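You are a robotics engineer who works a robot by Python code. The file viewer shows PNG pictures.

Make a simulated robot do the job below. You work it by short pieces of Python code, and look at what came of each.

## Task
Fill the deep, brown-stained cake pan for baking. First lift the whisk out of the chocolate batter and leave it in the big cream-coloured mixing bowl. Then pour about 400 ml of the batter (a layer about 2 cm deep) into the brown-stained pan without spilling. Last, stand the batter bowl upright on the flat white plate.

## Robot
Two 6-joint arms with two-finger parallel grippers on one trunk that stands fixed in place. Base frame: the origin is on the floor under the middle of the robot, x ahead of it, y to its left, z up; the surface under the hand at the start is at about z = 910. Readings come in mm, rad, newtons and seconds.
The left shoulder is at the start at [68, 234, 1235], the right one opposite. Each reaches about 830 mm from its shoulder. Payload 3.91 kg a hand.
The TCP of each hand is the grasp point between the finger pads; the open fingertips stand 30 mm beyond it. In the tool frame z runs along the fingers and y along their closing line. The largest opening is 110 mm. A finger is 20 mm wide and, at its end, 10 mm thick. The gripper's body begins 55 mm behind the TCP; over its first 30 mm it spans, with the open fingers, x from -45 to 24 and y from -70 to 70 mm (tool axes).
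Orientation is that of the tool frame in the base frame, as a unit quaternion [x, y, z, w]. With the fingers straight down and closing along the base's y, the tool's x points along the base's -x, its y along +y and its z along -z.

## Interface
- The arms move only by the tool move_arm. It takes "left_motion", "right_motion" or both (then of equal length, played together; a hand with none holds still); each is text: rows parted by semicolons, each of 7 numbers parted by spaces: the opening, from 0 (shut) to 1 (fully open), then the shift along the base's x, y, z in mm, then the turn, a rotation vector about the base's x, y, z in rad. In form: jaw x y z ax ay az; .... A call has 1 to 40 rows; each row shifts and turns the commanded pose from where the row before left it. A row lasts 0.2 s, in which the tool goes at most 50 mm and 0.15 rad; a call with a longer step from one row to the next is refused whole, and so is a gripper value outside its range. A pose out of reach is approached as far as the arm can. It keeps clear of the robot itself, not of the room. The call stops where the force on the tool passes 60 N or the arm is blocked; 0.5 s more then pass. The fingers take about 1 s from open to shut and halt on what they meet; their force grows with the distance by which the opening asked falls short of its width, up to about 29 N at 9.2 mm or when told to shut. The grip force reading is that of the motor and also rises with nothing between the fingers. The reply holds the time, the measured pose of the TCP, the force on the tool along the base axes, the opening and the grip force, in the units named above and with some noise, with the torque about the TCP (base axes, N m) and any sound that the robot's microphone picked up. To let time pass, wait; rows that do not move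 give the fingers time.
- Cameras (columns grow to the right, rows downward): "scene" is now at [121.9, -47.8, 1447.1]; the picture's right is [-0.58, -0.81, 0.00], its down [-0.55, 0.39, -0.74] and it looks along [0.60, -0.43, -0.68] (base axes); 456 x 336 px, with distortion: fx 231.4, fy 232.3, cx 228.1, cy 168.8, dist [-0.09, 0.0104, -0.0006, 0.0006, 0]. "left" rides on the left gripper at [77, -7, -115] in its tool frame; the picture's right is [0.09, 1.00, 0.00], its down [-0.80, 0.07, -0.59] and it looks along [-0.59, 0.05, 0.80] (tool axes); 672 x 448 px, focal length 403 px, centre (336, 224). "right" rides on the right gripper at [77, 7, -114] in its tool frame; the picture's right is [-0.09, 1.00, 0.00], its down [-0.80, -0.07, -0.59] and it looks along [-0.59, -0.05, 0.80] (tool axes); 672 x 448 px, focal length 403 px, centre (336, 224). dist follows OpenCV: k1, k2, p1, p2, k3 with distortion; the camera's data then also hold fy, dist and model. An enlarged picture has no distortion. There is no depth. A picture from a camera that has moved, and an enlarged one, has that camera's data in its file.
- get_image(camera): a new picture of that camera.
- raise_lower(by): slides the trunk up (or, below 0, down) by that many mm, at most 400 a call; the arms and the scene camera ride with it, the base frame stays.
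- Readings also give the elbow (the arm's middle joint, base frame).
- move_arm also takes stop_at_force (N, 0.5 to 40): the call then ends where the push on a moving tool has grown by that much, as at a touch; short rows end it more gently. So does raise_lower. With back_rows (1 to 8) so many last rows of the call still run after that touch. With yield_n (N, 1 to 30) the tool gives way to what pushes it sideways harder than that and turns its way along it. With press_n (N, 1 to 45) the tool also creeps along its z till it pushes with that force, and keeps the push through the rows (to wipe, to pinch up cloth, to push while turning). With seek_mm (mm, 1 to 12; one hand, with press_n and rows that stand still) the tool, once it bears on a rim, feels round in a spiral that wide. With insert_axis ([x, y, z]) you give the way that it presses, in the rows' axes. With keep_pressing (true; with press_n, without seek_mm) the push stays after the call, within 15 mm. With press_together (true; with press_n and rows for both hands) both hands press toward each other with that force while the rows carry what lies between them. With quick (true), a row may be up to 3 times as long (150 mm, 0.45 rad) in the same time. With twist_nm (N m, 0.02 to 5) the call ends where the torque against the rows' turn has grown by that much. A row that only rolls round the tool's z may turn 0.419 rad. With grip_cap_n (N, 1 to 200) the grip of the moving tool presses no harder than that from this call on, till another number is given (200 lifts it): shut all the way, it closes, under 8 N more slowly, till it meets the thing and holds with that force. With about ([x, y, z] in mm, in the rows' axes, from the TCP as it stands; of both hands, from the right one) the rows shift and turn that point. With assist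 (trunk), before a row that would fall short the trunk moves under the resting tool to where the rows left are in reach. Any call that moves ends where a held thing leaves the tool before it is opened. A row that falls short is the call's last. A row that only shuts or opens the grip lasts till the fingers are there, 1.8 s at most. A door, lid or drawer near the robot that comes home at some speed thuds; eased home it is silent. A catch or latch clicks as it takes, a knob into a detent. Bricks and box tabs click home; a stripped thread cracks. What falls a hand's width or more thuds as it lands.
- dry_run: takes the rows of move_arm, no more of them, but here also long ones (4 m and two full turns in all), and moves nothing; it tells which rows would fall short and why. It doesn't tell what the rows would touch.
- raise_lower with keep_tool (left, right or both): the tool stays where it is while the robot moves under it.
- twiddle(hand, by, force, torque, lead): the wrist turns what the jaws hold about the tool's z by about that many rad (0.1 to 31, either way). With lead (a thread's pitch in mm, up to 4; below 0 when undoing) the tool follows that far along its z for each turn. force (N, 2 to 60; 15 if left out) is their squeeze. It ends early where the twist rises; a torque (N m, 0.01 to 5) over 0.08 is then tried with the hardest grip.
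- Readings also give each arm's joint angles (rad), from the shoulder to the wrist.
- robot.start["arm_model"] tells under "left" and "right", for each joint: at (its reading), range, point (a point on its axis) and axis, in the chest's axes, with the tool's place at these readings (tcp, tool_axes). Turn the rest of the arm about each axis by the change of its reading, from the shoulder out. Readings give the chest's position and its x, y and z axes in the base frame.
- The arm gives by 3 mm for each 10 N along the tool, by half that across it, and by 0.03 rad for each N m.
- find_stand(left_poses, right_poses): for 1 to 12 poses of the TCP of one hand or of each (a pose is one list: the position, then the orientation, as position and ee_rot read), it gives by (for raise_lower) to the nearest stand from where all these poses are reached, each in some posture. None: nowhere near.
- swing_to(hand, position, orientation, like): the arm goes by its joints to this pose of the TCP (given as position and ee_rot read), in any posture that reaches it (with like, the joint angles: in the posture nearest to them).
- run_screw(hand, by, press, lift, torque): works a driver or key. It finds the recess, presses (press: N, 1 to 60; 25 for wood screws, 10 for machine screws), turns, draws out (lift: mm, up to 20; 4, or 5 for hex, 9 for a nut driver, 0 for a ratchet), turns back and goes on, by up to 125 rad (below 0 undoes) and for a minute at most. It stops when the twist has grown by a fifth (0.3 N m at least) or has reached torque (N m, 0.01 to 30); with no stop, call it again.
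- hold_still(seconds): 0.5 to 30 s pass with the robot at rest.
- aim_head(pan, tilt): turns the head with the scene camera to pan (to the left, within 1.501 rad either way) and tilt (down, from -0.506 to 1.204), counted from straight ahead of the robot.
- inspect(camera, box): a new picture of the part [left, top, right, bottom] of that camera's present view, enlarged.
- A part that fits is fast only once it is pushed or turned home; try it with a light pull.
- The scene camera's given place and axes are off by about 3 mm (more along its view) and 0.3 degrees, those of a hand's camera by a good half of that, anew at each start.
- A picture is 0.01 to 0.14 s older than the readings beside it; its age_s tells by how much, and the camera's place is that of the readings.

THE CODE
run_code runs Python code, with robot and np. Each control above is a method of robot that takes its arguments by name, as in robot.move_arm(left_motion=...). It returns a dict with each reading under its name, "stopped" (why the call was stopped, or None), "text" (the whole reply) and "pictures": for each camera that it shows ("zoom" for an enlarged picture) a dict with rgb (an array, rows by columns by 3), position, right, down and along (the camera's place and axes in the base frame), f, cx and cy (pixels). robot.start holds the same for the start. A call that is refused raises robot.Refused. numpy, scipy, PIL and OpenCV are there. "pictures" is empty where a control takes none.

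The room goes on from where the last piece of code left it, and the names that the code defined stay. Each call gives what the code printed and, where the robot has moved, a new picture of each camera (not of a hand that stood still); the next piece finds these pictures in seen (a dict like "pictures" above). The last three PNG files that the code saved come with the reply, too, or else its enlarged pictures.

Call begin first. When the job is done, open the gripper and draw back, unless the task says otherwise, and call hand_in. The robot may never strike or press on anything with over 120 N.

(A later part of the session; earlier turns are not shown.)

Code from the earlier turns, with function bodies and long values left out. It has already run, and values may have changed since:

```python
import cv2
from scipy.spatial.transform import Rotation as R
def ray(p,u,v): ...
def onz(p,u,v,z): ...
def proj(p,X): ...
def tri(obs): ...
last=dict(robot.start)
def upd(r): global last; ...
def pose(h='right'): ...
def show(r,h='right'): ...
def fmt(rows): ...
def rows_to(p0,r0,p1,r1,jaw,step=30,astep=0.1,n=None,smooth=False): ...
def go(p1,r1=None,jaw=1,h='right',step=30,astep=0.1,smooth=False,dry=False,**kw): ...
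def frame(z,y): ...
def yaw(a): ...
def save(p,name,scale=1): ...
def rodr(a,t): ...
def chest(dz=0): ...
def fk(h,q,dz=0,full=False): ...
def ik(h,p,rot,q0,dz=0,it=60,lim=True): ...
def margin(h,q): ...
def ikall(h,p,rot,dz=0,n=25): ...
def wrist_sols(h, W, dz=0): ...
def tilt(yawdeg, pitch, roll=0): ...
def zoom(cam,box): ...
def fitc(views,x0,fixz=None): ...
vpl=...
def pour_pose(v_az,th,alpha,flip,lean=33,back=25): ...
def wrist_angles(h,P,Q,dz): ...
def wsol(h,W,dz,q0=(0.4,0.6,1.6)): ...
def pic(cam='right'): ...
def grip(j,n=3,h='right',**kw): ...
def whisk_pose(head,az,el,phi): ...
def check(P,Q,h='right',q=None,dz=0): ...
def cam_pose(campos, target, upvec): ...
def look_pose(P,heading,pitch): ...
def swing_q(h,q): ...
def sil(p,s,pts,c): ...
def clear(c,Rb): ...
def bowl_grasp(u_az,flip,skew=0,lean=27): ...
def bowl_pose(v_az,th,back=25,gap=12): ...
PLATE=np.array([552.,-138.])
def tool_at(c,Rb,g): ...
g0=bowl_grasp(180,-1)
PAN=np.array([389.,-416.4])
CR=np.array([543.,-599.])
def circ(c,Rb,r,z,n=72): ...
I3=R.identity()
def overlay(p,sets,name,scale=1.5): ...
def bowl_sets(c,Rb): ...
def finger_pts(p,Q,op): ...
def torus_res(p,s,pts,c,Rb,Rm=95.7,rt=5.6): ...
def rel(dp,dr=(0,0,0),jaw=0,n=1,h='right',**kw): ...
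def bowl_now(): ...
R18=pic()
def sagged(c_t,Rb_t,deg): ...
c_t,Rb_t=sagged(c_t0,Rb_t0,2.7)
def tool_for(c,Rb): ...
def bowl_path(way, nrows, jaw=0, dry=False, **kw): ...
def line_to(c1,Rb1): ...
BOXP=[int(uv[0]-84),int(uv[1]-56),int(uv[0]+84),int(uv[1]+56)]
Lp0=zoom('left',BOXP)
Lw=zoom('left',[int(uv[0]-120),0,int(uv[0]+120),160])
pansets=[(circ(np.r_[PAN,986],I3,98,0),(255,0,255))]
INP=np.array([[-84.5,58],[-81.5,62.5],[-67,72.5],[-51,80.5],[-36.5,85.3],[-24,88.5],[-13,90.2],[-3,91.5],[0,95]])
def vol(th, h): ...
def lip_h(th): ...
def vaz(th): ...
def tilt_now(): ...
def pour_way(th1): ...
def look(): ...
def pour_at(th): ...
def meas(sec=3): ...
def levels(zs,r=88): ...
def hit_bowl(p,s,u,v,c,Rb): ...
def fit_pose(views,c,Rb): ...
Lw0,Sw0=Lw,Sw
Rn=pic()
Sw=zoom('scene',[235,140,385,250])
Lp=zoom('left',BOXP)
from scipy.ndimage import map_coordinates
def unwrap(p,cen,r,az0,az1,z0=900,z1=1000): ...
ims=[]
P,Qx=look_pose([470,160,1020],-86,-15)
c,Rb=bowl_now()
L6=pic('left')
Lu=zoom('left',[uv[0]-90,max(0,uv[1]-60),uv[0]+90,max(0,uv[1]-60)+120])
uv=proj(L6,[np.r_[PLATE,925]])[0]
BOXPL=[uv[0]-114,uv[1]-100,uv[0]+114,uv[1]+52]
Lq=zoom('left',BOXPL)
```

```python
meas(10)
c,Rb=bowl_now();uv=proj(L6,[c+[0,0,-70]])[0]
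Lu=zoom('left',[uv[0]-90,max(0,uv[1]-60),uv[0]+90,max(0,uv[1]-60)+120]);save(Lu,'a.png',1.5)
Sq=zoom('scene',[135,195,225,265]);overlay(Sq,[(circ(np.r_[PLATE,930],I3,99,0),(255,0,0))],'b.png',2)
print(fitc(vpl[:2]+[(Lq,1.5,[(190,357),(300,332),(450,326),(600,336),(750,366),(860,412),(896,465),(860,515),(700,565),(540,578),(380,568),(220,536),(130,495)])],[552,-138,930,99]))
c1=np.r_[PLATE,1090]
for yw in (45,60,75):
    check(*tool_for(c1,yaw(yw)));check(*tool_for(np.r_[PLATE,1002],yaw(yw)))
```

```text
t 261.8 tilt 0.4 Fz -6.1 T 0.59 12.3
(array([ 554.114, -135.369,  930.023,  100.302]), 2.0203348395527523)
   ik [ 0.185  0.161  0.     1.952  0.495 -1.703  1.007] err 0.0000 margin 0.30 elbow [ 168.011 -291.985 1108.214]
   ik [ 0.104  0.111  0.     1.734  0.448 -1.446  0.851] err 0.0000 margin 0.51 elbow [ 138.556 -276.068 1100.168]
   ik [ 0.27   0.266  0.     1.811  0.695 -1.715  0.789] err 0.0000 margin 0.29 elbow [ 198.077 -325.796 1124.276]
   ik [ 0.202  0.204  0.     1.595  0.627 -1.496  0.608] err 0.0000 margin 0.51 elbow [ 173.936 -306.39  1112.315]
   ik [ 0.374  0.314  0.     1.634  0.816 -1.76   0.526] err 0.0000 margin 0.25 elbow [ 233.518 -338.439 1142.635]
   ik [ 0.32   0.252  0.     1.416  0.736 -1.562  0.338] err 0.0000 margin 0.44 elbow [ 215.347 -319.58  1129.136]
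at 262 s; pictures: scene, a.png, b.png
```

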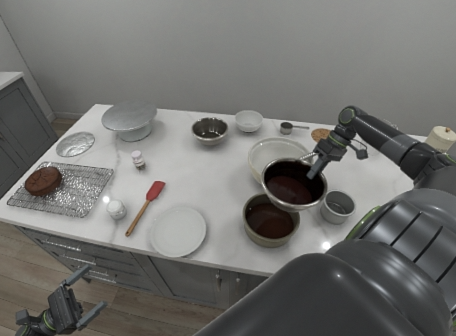

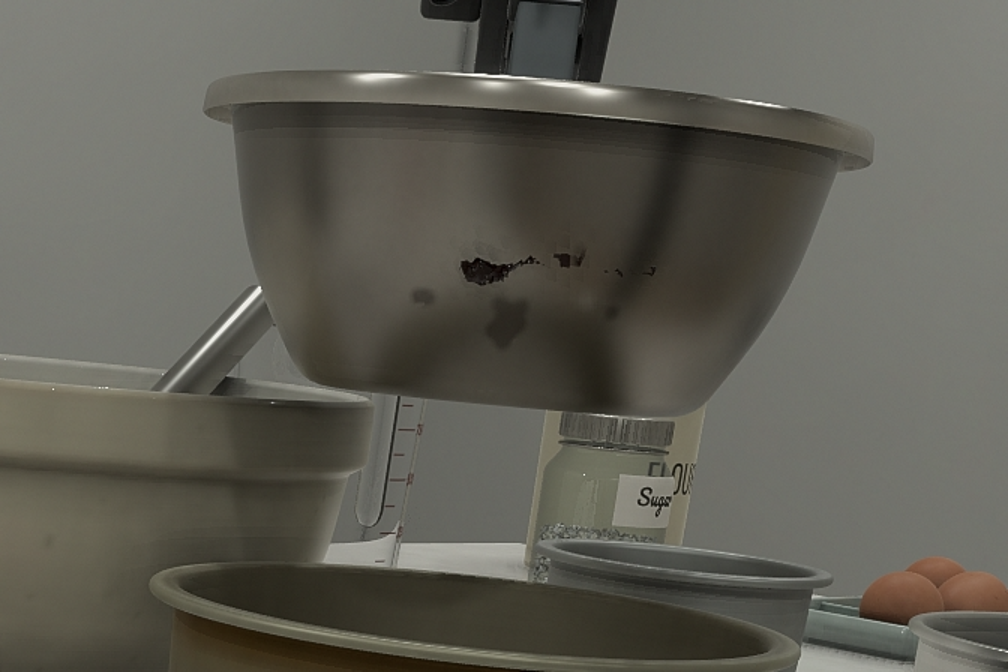

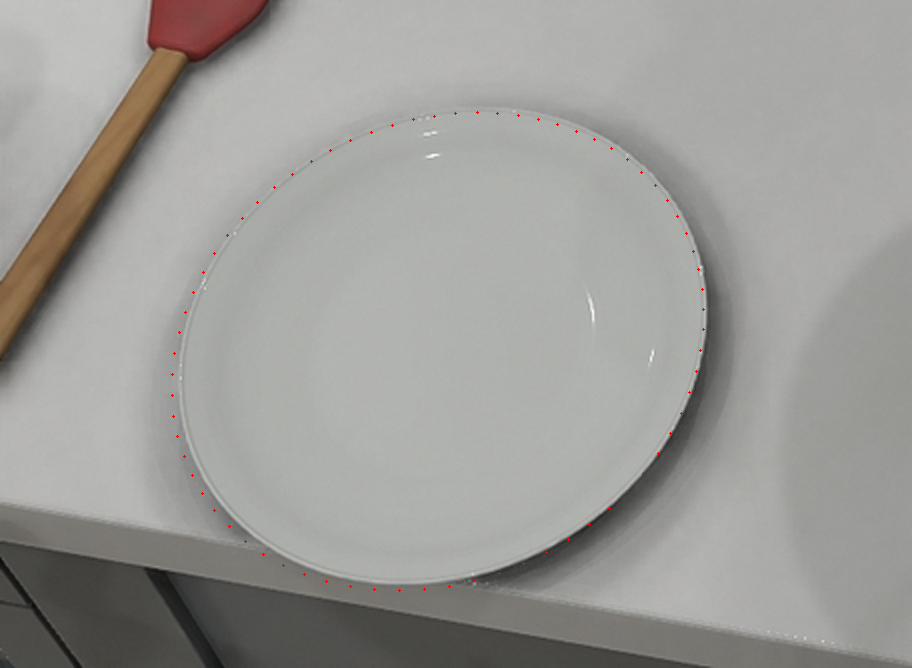

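```python
PLATE=np.array([554.,-137.])
ca,Ra=bowl_now()
def way(s):
    p0=ca;p1=np.array([470,-330,1150.]);p2=np.r_[PLATE,1060]
    return (1-s)**2*p0+2*s*(1-s)*p1+s*s*p2, R.from_rotvec((yaw(70)*Ra.inv()).as_rotvec()*s)*Ra
r=bowl_path(way,36)
c,Rb=bowl_now()
uv=proj(pic('left'),[np.r_[PLATE,985]])[0];BOXPL=[uv[0]-135,uv[1]-90,uv[0]+135,uv[1]+90]
Lq=zoom('left',BOXPL);overlay(Lq,[(circ(np.r_[PLATE,930],I3,99,0),(255,0,0))]+bowl_sets(c,Rb),'a.png')
Sq=zoom('scene',[125,165,245,265]);overlay(Sq,[(circ(np.r_[PLATE,930],I3,99,0),(255,0,0))]+bowl_sets(c,Rb),'b.png',2)
```

```text
min joint margin 0.31 clearance pan/cream [39.226 12.552] max step 17.3 mm 0.011 rad
every row is in reach
t 269.9 stop None pos [524.3, -220.4, 1049.1] q [0.164, 0.953, 0.249, 0.046] F [0.3, 0.2, -5.8] T [-0.57, 0.21, 0.02] open 12.3 gf 28.6
   joints [0.309, 0.291, 0.0, 1.637, 0.768, -1.677, 0.548] elbow [210.2, -327.4, 1132.3] []
bowl [ 553.658 -137.108 1060.947] [70.347 -0.119 -0.058] lip [ 586.954  -43.876 1061.154]
at 270 s; pictures: scene, right, a.png, b.png
```

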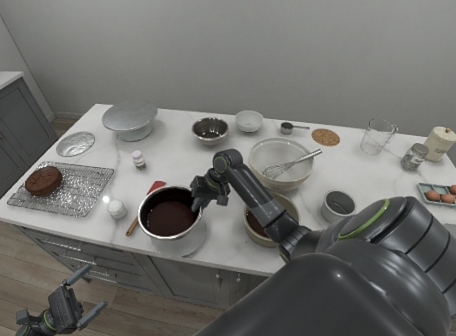

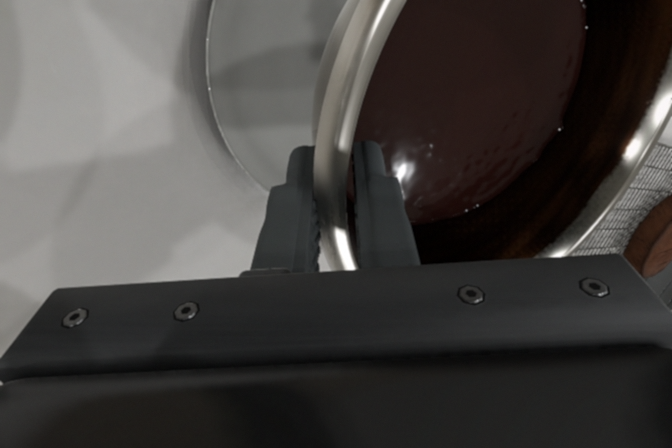

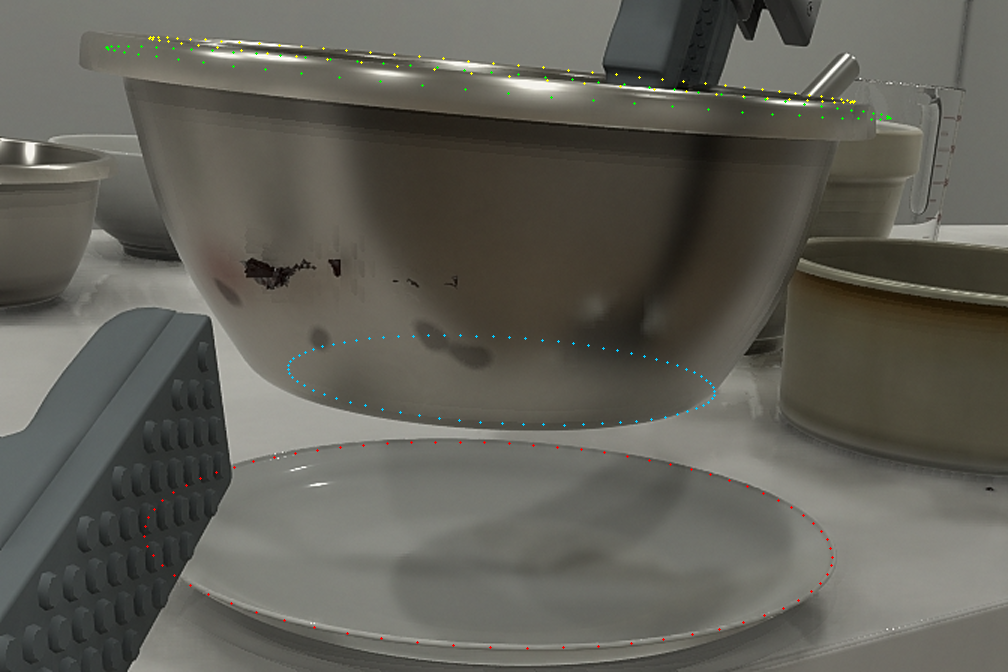

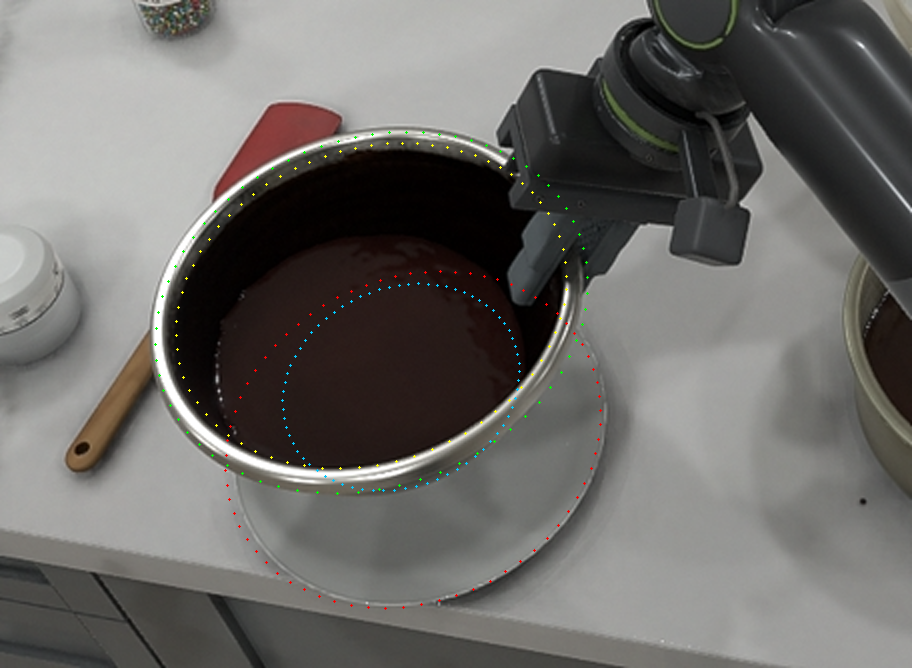

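```python
bowl_path(line_to(np.r_[PLATE+[-4,-1],1018],yaw(70)),12)
r=rel([0,0,-24],n=16,stop_at_force=3)
meas(1.5);show(last)
print(bowl_now()[0])
Lq=zoom('left',BOXPL);save(Lq,'a.png',1.5)
```

```text
min joint margin 0.33 clearance pan/cream [124.244 230.078] max step 5.6 mm 0.001 rad
every row is in reach
t 272.5 stop None pos [520.2, -221.7, 1006.6] q [0.167, 0.953, 0.248, 0.046] F [0.2, 0.1, -6.0] T [-0.57, 0.21, -0.02] open 12.3 gf 29.0
   joints [0.271, 0.262, 0.0, 1.55, 0.73, -1.581, 0.466] elbow [196.3, -318.7, 1121.7] []
bowl [ 550.063 -138.561 1018.258] [70.014  0.004  0.008] lip [ 583.901  -45.524 1018.251]
t 275.2 stop stopped in row 11 (right hand): the force on the tool changed by as much as was asked; the commanded pose now lies on the row's line, as far along as the tool got pos [520.1, -222.6, 994.0] q [0.167, 0.952, 0.251, 0.047] F [0.2, 0.2, -5.1] T [-0.36, 0.17, 0.0] open 12.3 gf 29.1
   joints [0.264, 0.257, 0.0, 1.508, 0.731, -1.543, 0.435] elbow [194.6, -321.5, 1125.4] []
t 277.0 tilt 0.3 Fz -4.5 T 0.46 12.3
t 277.0 stop None pos [520.1, -222.2, 994.0] q [0.167, 0.953, 0.25, 0.048] F [1.3, -0.7, -4.5] T [-0.44, 0.15, -0.03] open 12.3 gf 29.3
   joints [0.264, 0.255, 0.0, 1.511, 0.726, -1.543, 0.436] elbow [194.8, -318.9, 1123.2] []
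[ 549.977 -139.123 1006.053]
at 277 s; pictures: scene, right, a.png
```

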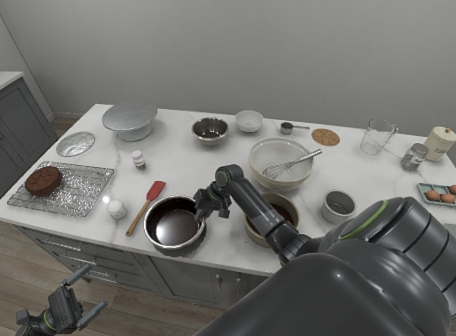

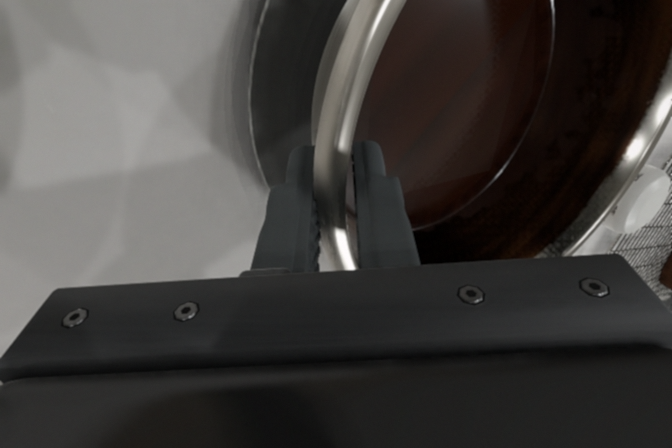

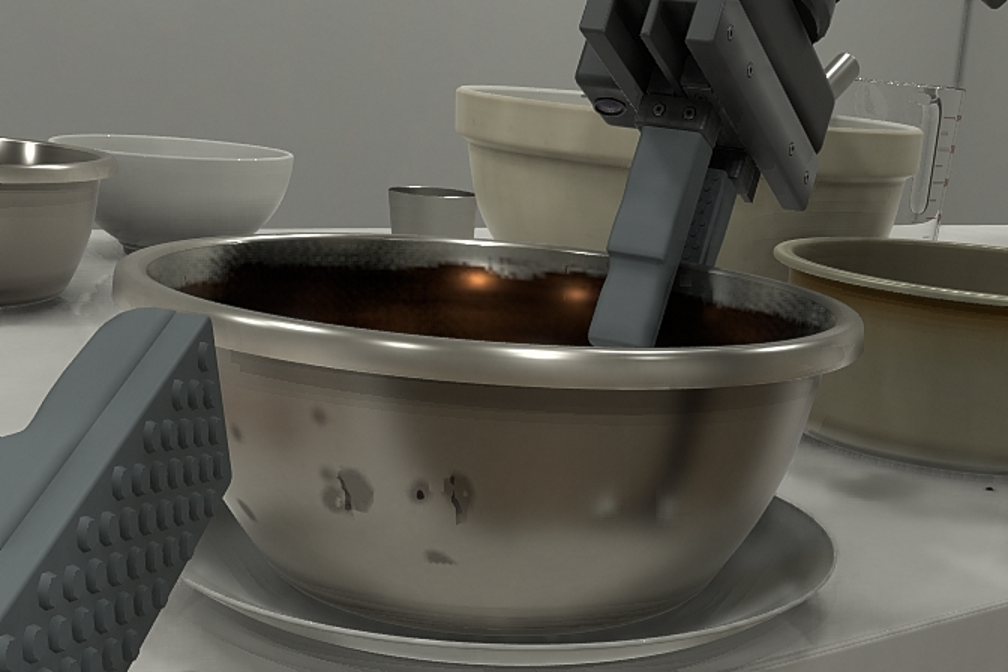

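```python
for i in range(5):
    r=upd(robot.move_arm(right_motion=fmt([[0,0,0,-1.2,0,0,0]])))
    meas(1);print(last['right_position'],last['right_contact_force'])
    if last['right_contact_force'][2]>-1.2: break
Lq=zoom('left',BOXPL);save(Lq,'a.png',1.5)
```

```text
t 278.2 tilt 0.3 Fz -3.9 T 0.47 12.3
[520.0, -222.2, 994.0] [1.2, 0.4, -3.9]
t 279.9 tilt 0.7 Fz 1.6 T 0.28 12.3
[519.7, -222.3, 993.7] [1.3, -1.8, 1.6]
at 280 s; pictures: scene, a.png
```

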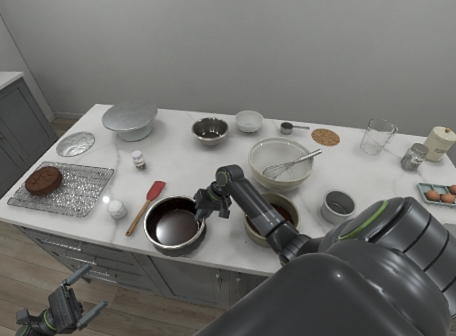

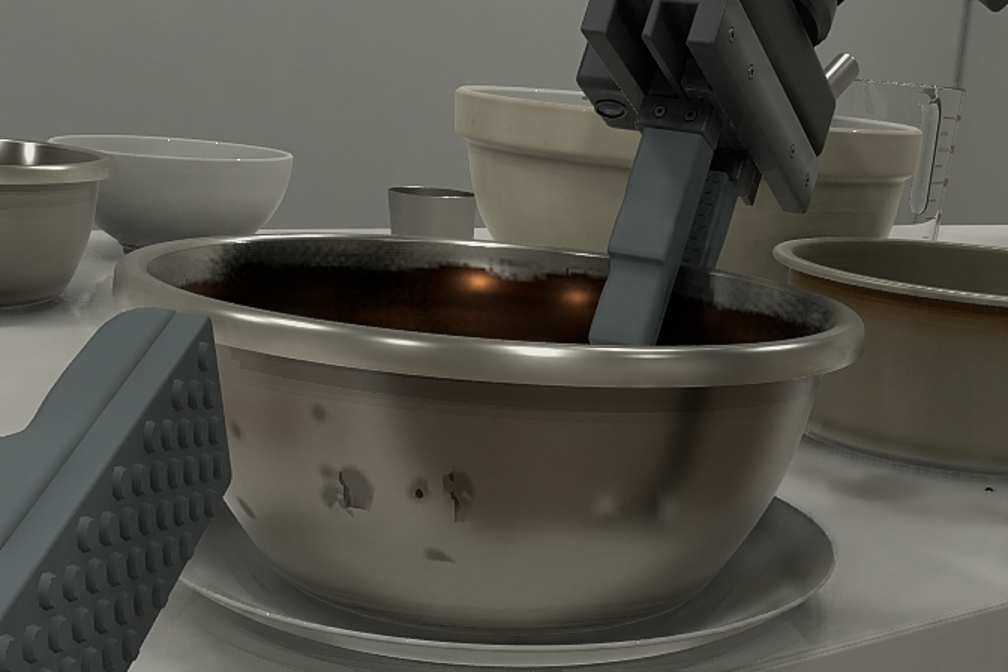

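```python
R20=pic();c20,Rb20=bowl_now()
r=upd(robot.move_arm(right_motion=fmt([[j,0,0,0,0,0,0] for j in (0.06,0.1,0.14,0.18,0.22,0.26,0.3,0.3,0.3)])));show(r)
p,Q=pose();zt=Q.apply([0,0,1])
R21=pic();save(R21,'a.png')
r=go(p-55*zt,Q,jaw=0.3,step=6,stop_at_force=4)
if not r['stopped']:
    R22=pic();r=go(p-110*zt+[0,0,10],Q,jaw=0.3,step=15,smooth=True)
```

```text
t 284.3 stop None pos [520.2, -224.9, 992.4] q [0.167, 0.953, 0.247, 0.048] F [0.3, -0.4, 0.2] T [0.01, -0.02, -0.03] open 33.2 gf 0.1
   joints [0.262, 0.257, 0.0, 1.508, 0.726, -1.541, 0.436] elbow [193.1, -320.6, 1121.3] []
t 287.0 stop None pos [510.7, -248.4, 1038.2] q [0.167, 0.953, 0.248, 0.049] F [0.3, -0.9, 0.0] T [0.02, 0.0, -0.02] open 33.2 gf 0.2
   joints [0.258, 0.356, 0.0, 1.646, 0.827, -1.637, 0.531] elbow [195.4, -355.3, 1129.6] []
t 288.6 stop None pos [501.3, -274.4, 1098.7] q [0.167, 0.953, 0.248, 0.049] F [0.7, -0.2, -0.8] T [0.03, -0.01, 0.0] open 33.2 gf 0.0
   joints [0.279, 0.503, 0.0, 1.775, 0.986, -1.716, 0.66] elbow [197.5, -401.1, 1156.6] []
at 289 s; pictures: scene, right, a.png
```

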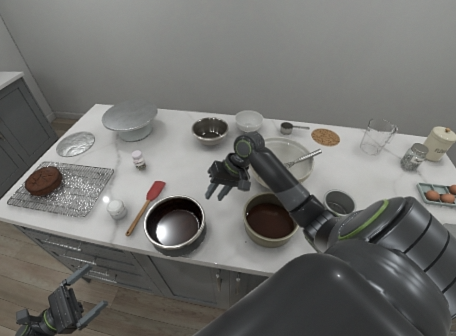

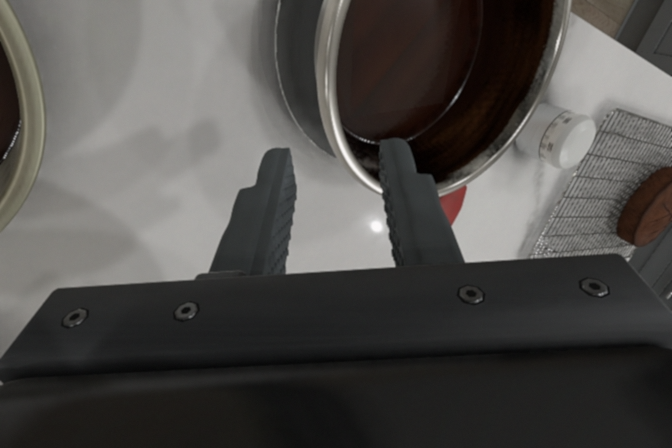

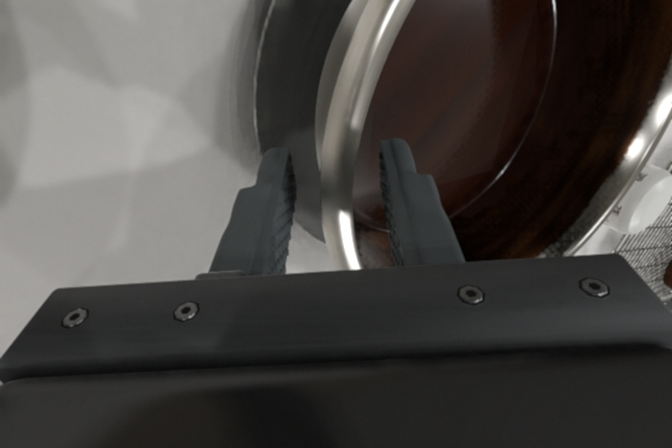

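```python
p,Q=pose()
go([520,-380,1190],Q,jaw=1,step=25,smooth=True)
P,Q2=tool_at(np.array([410,-540,1240.]),yaw(85)*R.from_rotvec([0,np.radians(20),0]),g0);check(P,Q2)
go(P,Q2,jaw=1,step=25,smooth=True)
r=upd(robot.hold_still(seconds=3))
def lvl(p,pts,c,Rb): 
    h=[hit_bowl(p,1,u,v,c,Rb)[1] for u,v in pts];return np.round(h,1),round(vol(0,np.mean(h)))
print('after',lvl(R20,[(551,5),(554,40),(545,95),(520,152),(490,188),(450,217),(420,229)],c20,Rb20))
pR=np.array([643.5,-400.1,1005.9]);QR=R.from_quat([0.788,0.572,0.136,0.183])
print('before',lvl(R18,[(603,5),(603,40),(590,100),(560,165),(520,215),(470,250),(430,260)],pR+QR.apply(c_t),QR*Rb_t))
Zf=zoom('scene',[130,115,370,270]);overlay(Zf,[(circ(np.r_[PAN,986],I3,98,0),(255,0,0)),(circ(np.r_[CR,1035],I3,129,0),(255,0,0))],'a.png',2.2)
Lq=zoom('left',[150,60,510,260]);save(Lq,'b.png',1.5)
save(pic('right'),'c.png',1.5)
```

```text
t 290.9 stop None pos [520.1, -379.7, 1189.2] q [0.169, 0.952, 0.25, 0.046] F [0.6, 0.5, 0.4] T [-0.02, 0.02, -0.01] open 110.0 gf 0.1
   joints [0.396, 0.869, 0.0, 1.644, 1.354, -1.709, 0.641] elbow [215.2, -495.4, 1250.3] []
   ik [ 0.123  1.49   0.     1.365  1.591 -1.681 -0.076] err 0.0000 margin 0.33 elbow [ 119.123 -584.426 1420.662]
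t 295.4 stop None pos [400.5, -630.6, 1260.3] q [0.044, 0.997, 0.061, 0.003] F [-0.5, 0.0, 0.7] T [0.0, 0.02, 0.02] open 110.0 gf 0.1
   joints [0.108, 1.511, 0.0, 1.375, 1.614, -1.667, -0.07] elbow [113.5, -584.5, 1425.8] []
after (array([-60.5, -59.3, -58. , -57.1, -58.1, -60. , -61. ]), 382)
before (array([-41.4, -40.6, -39.6, -38.1, -37.3, -38. , -40.7]), 782)
at 298 s; pictures: scene, right, a.png, b.png, c.png
```

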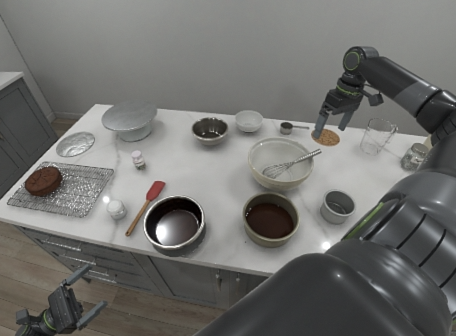

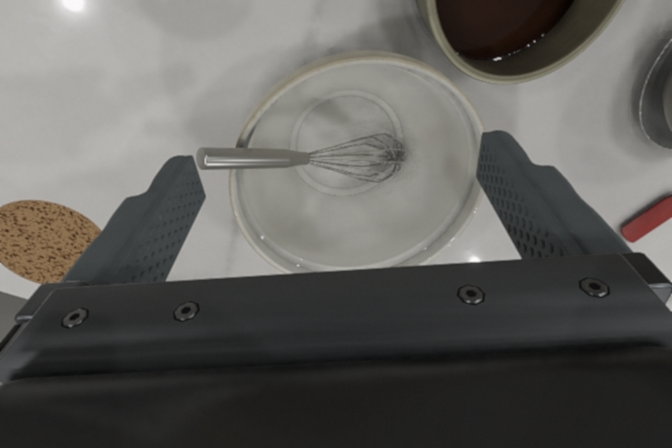

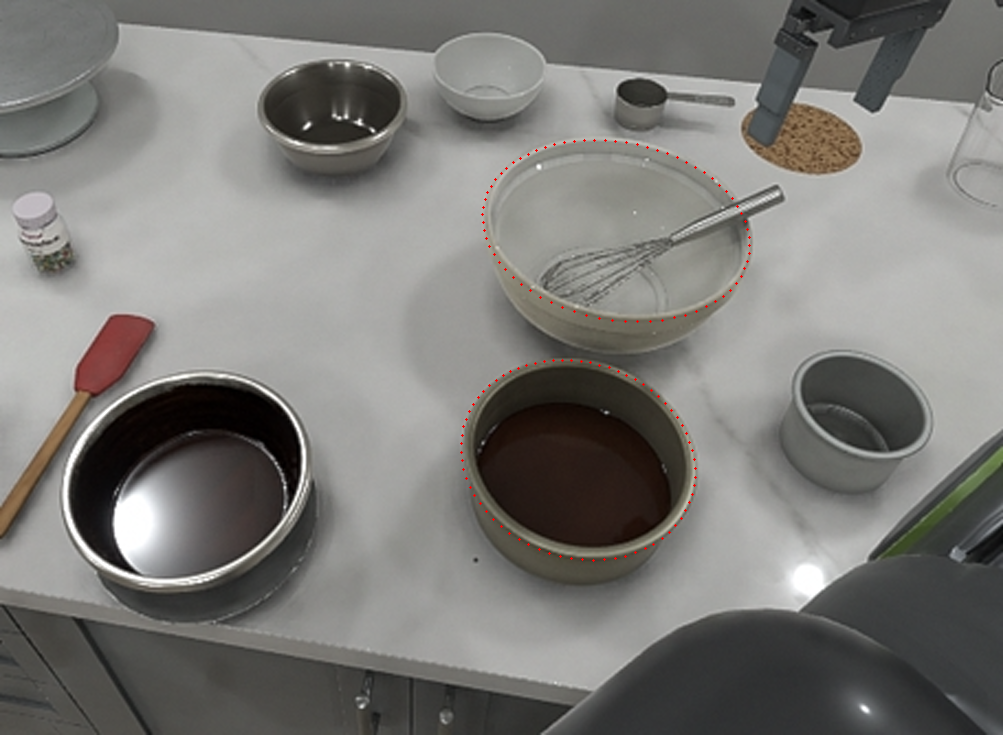

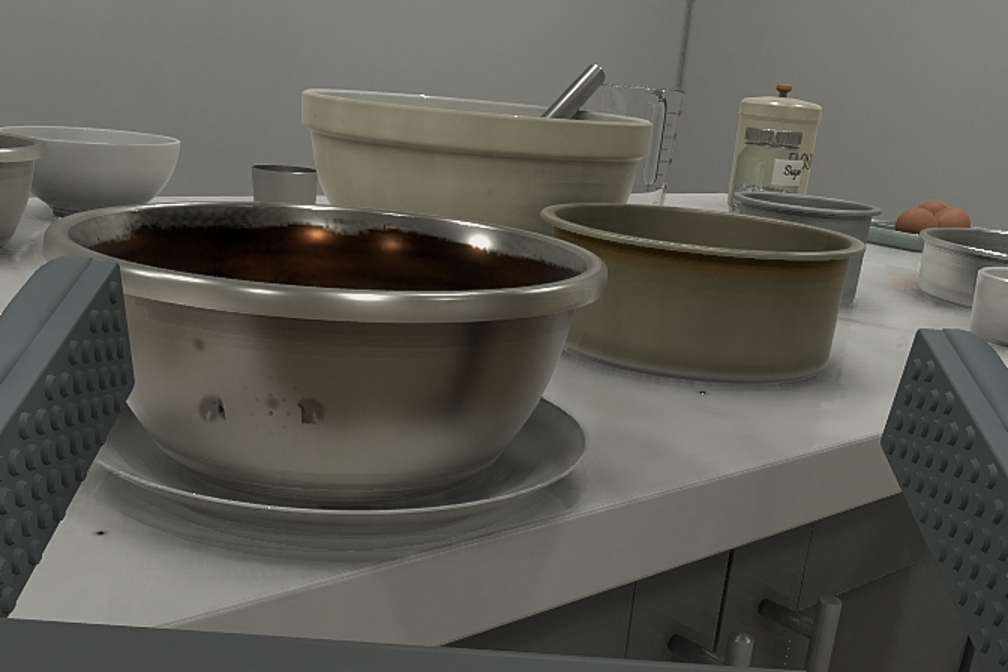

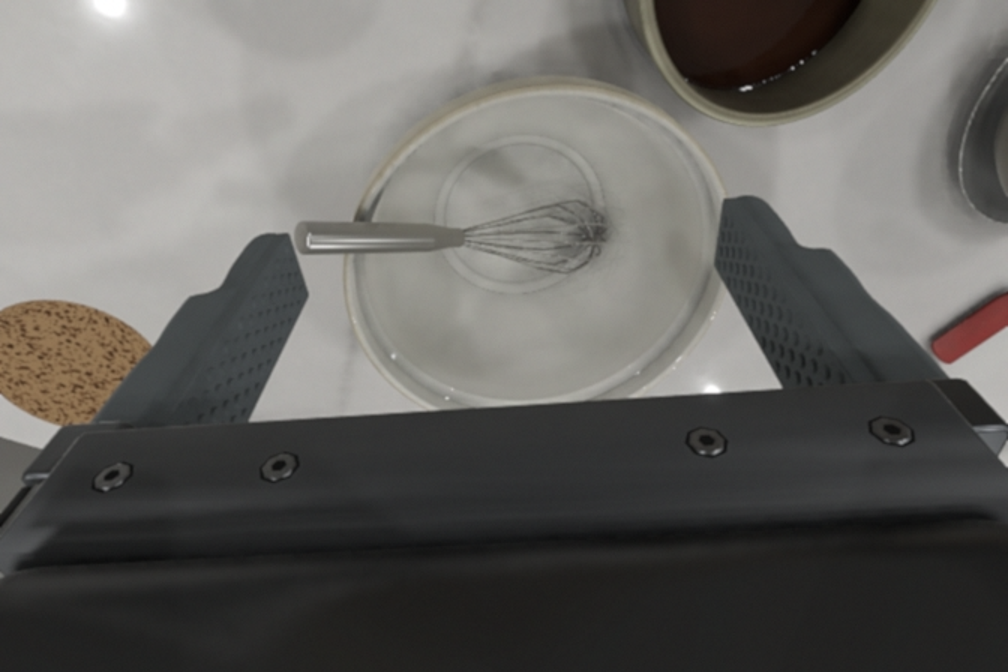

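Request:
hand_in()

```text
Handed in.
```

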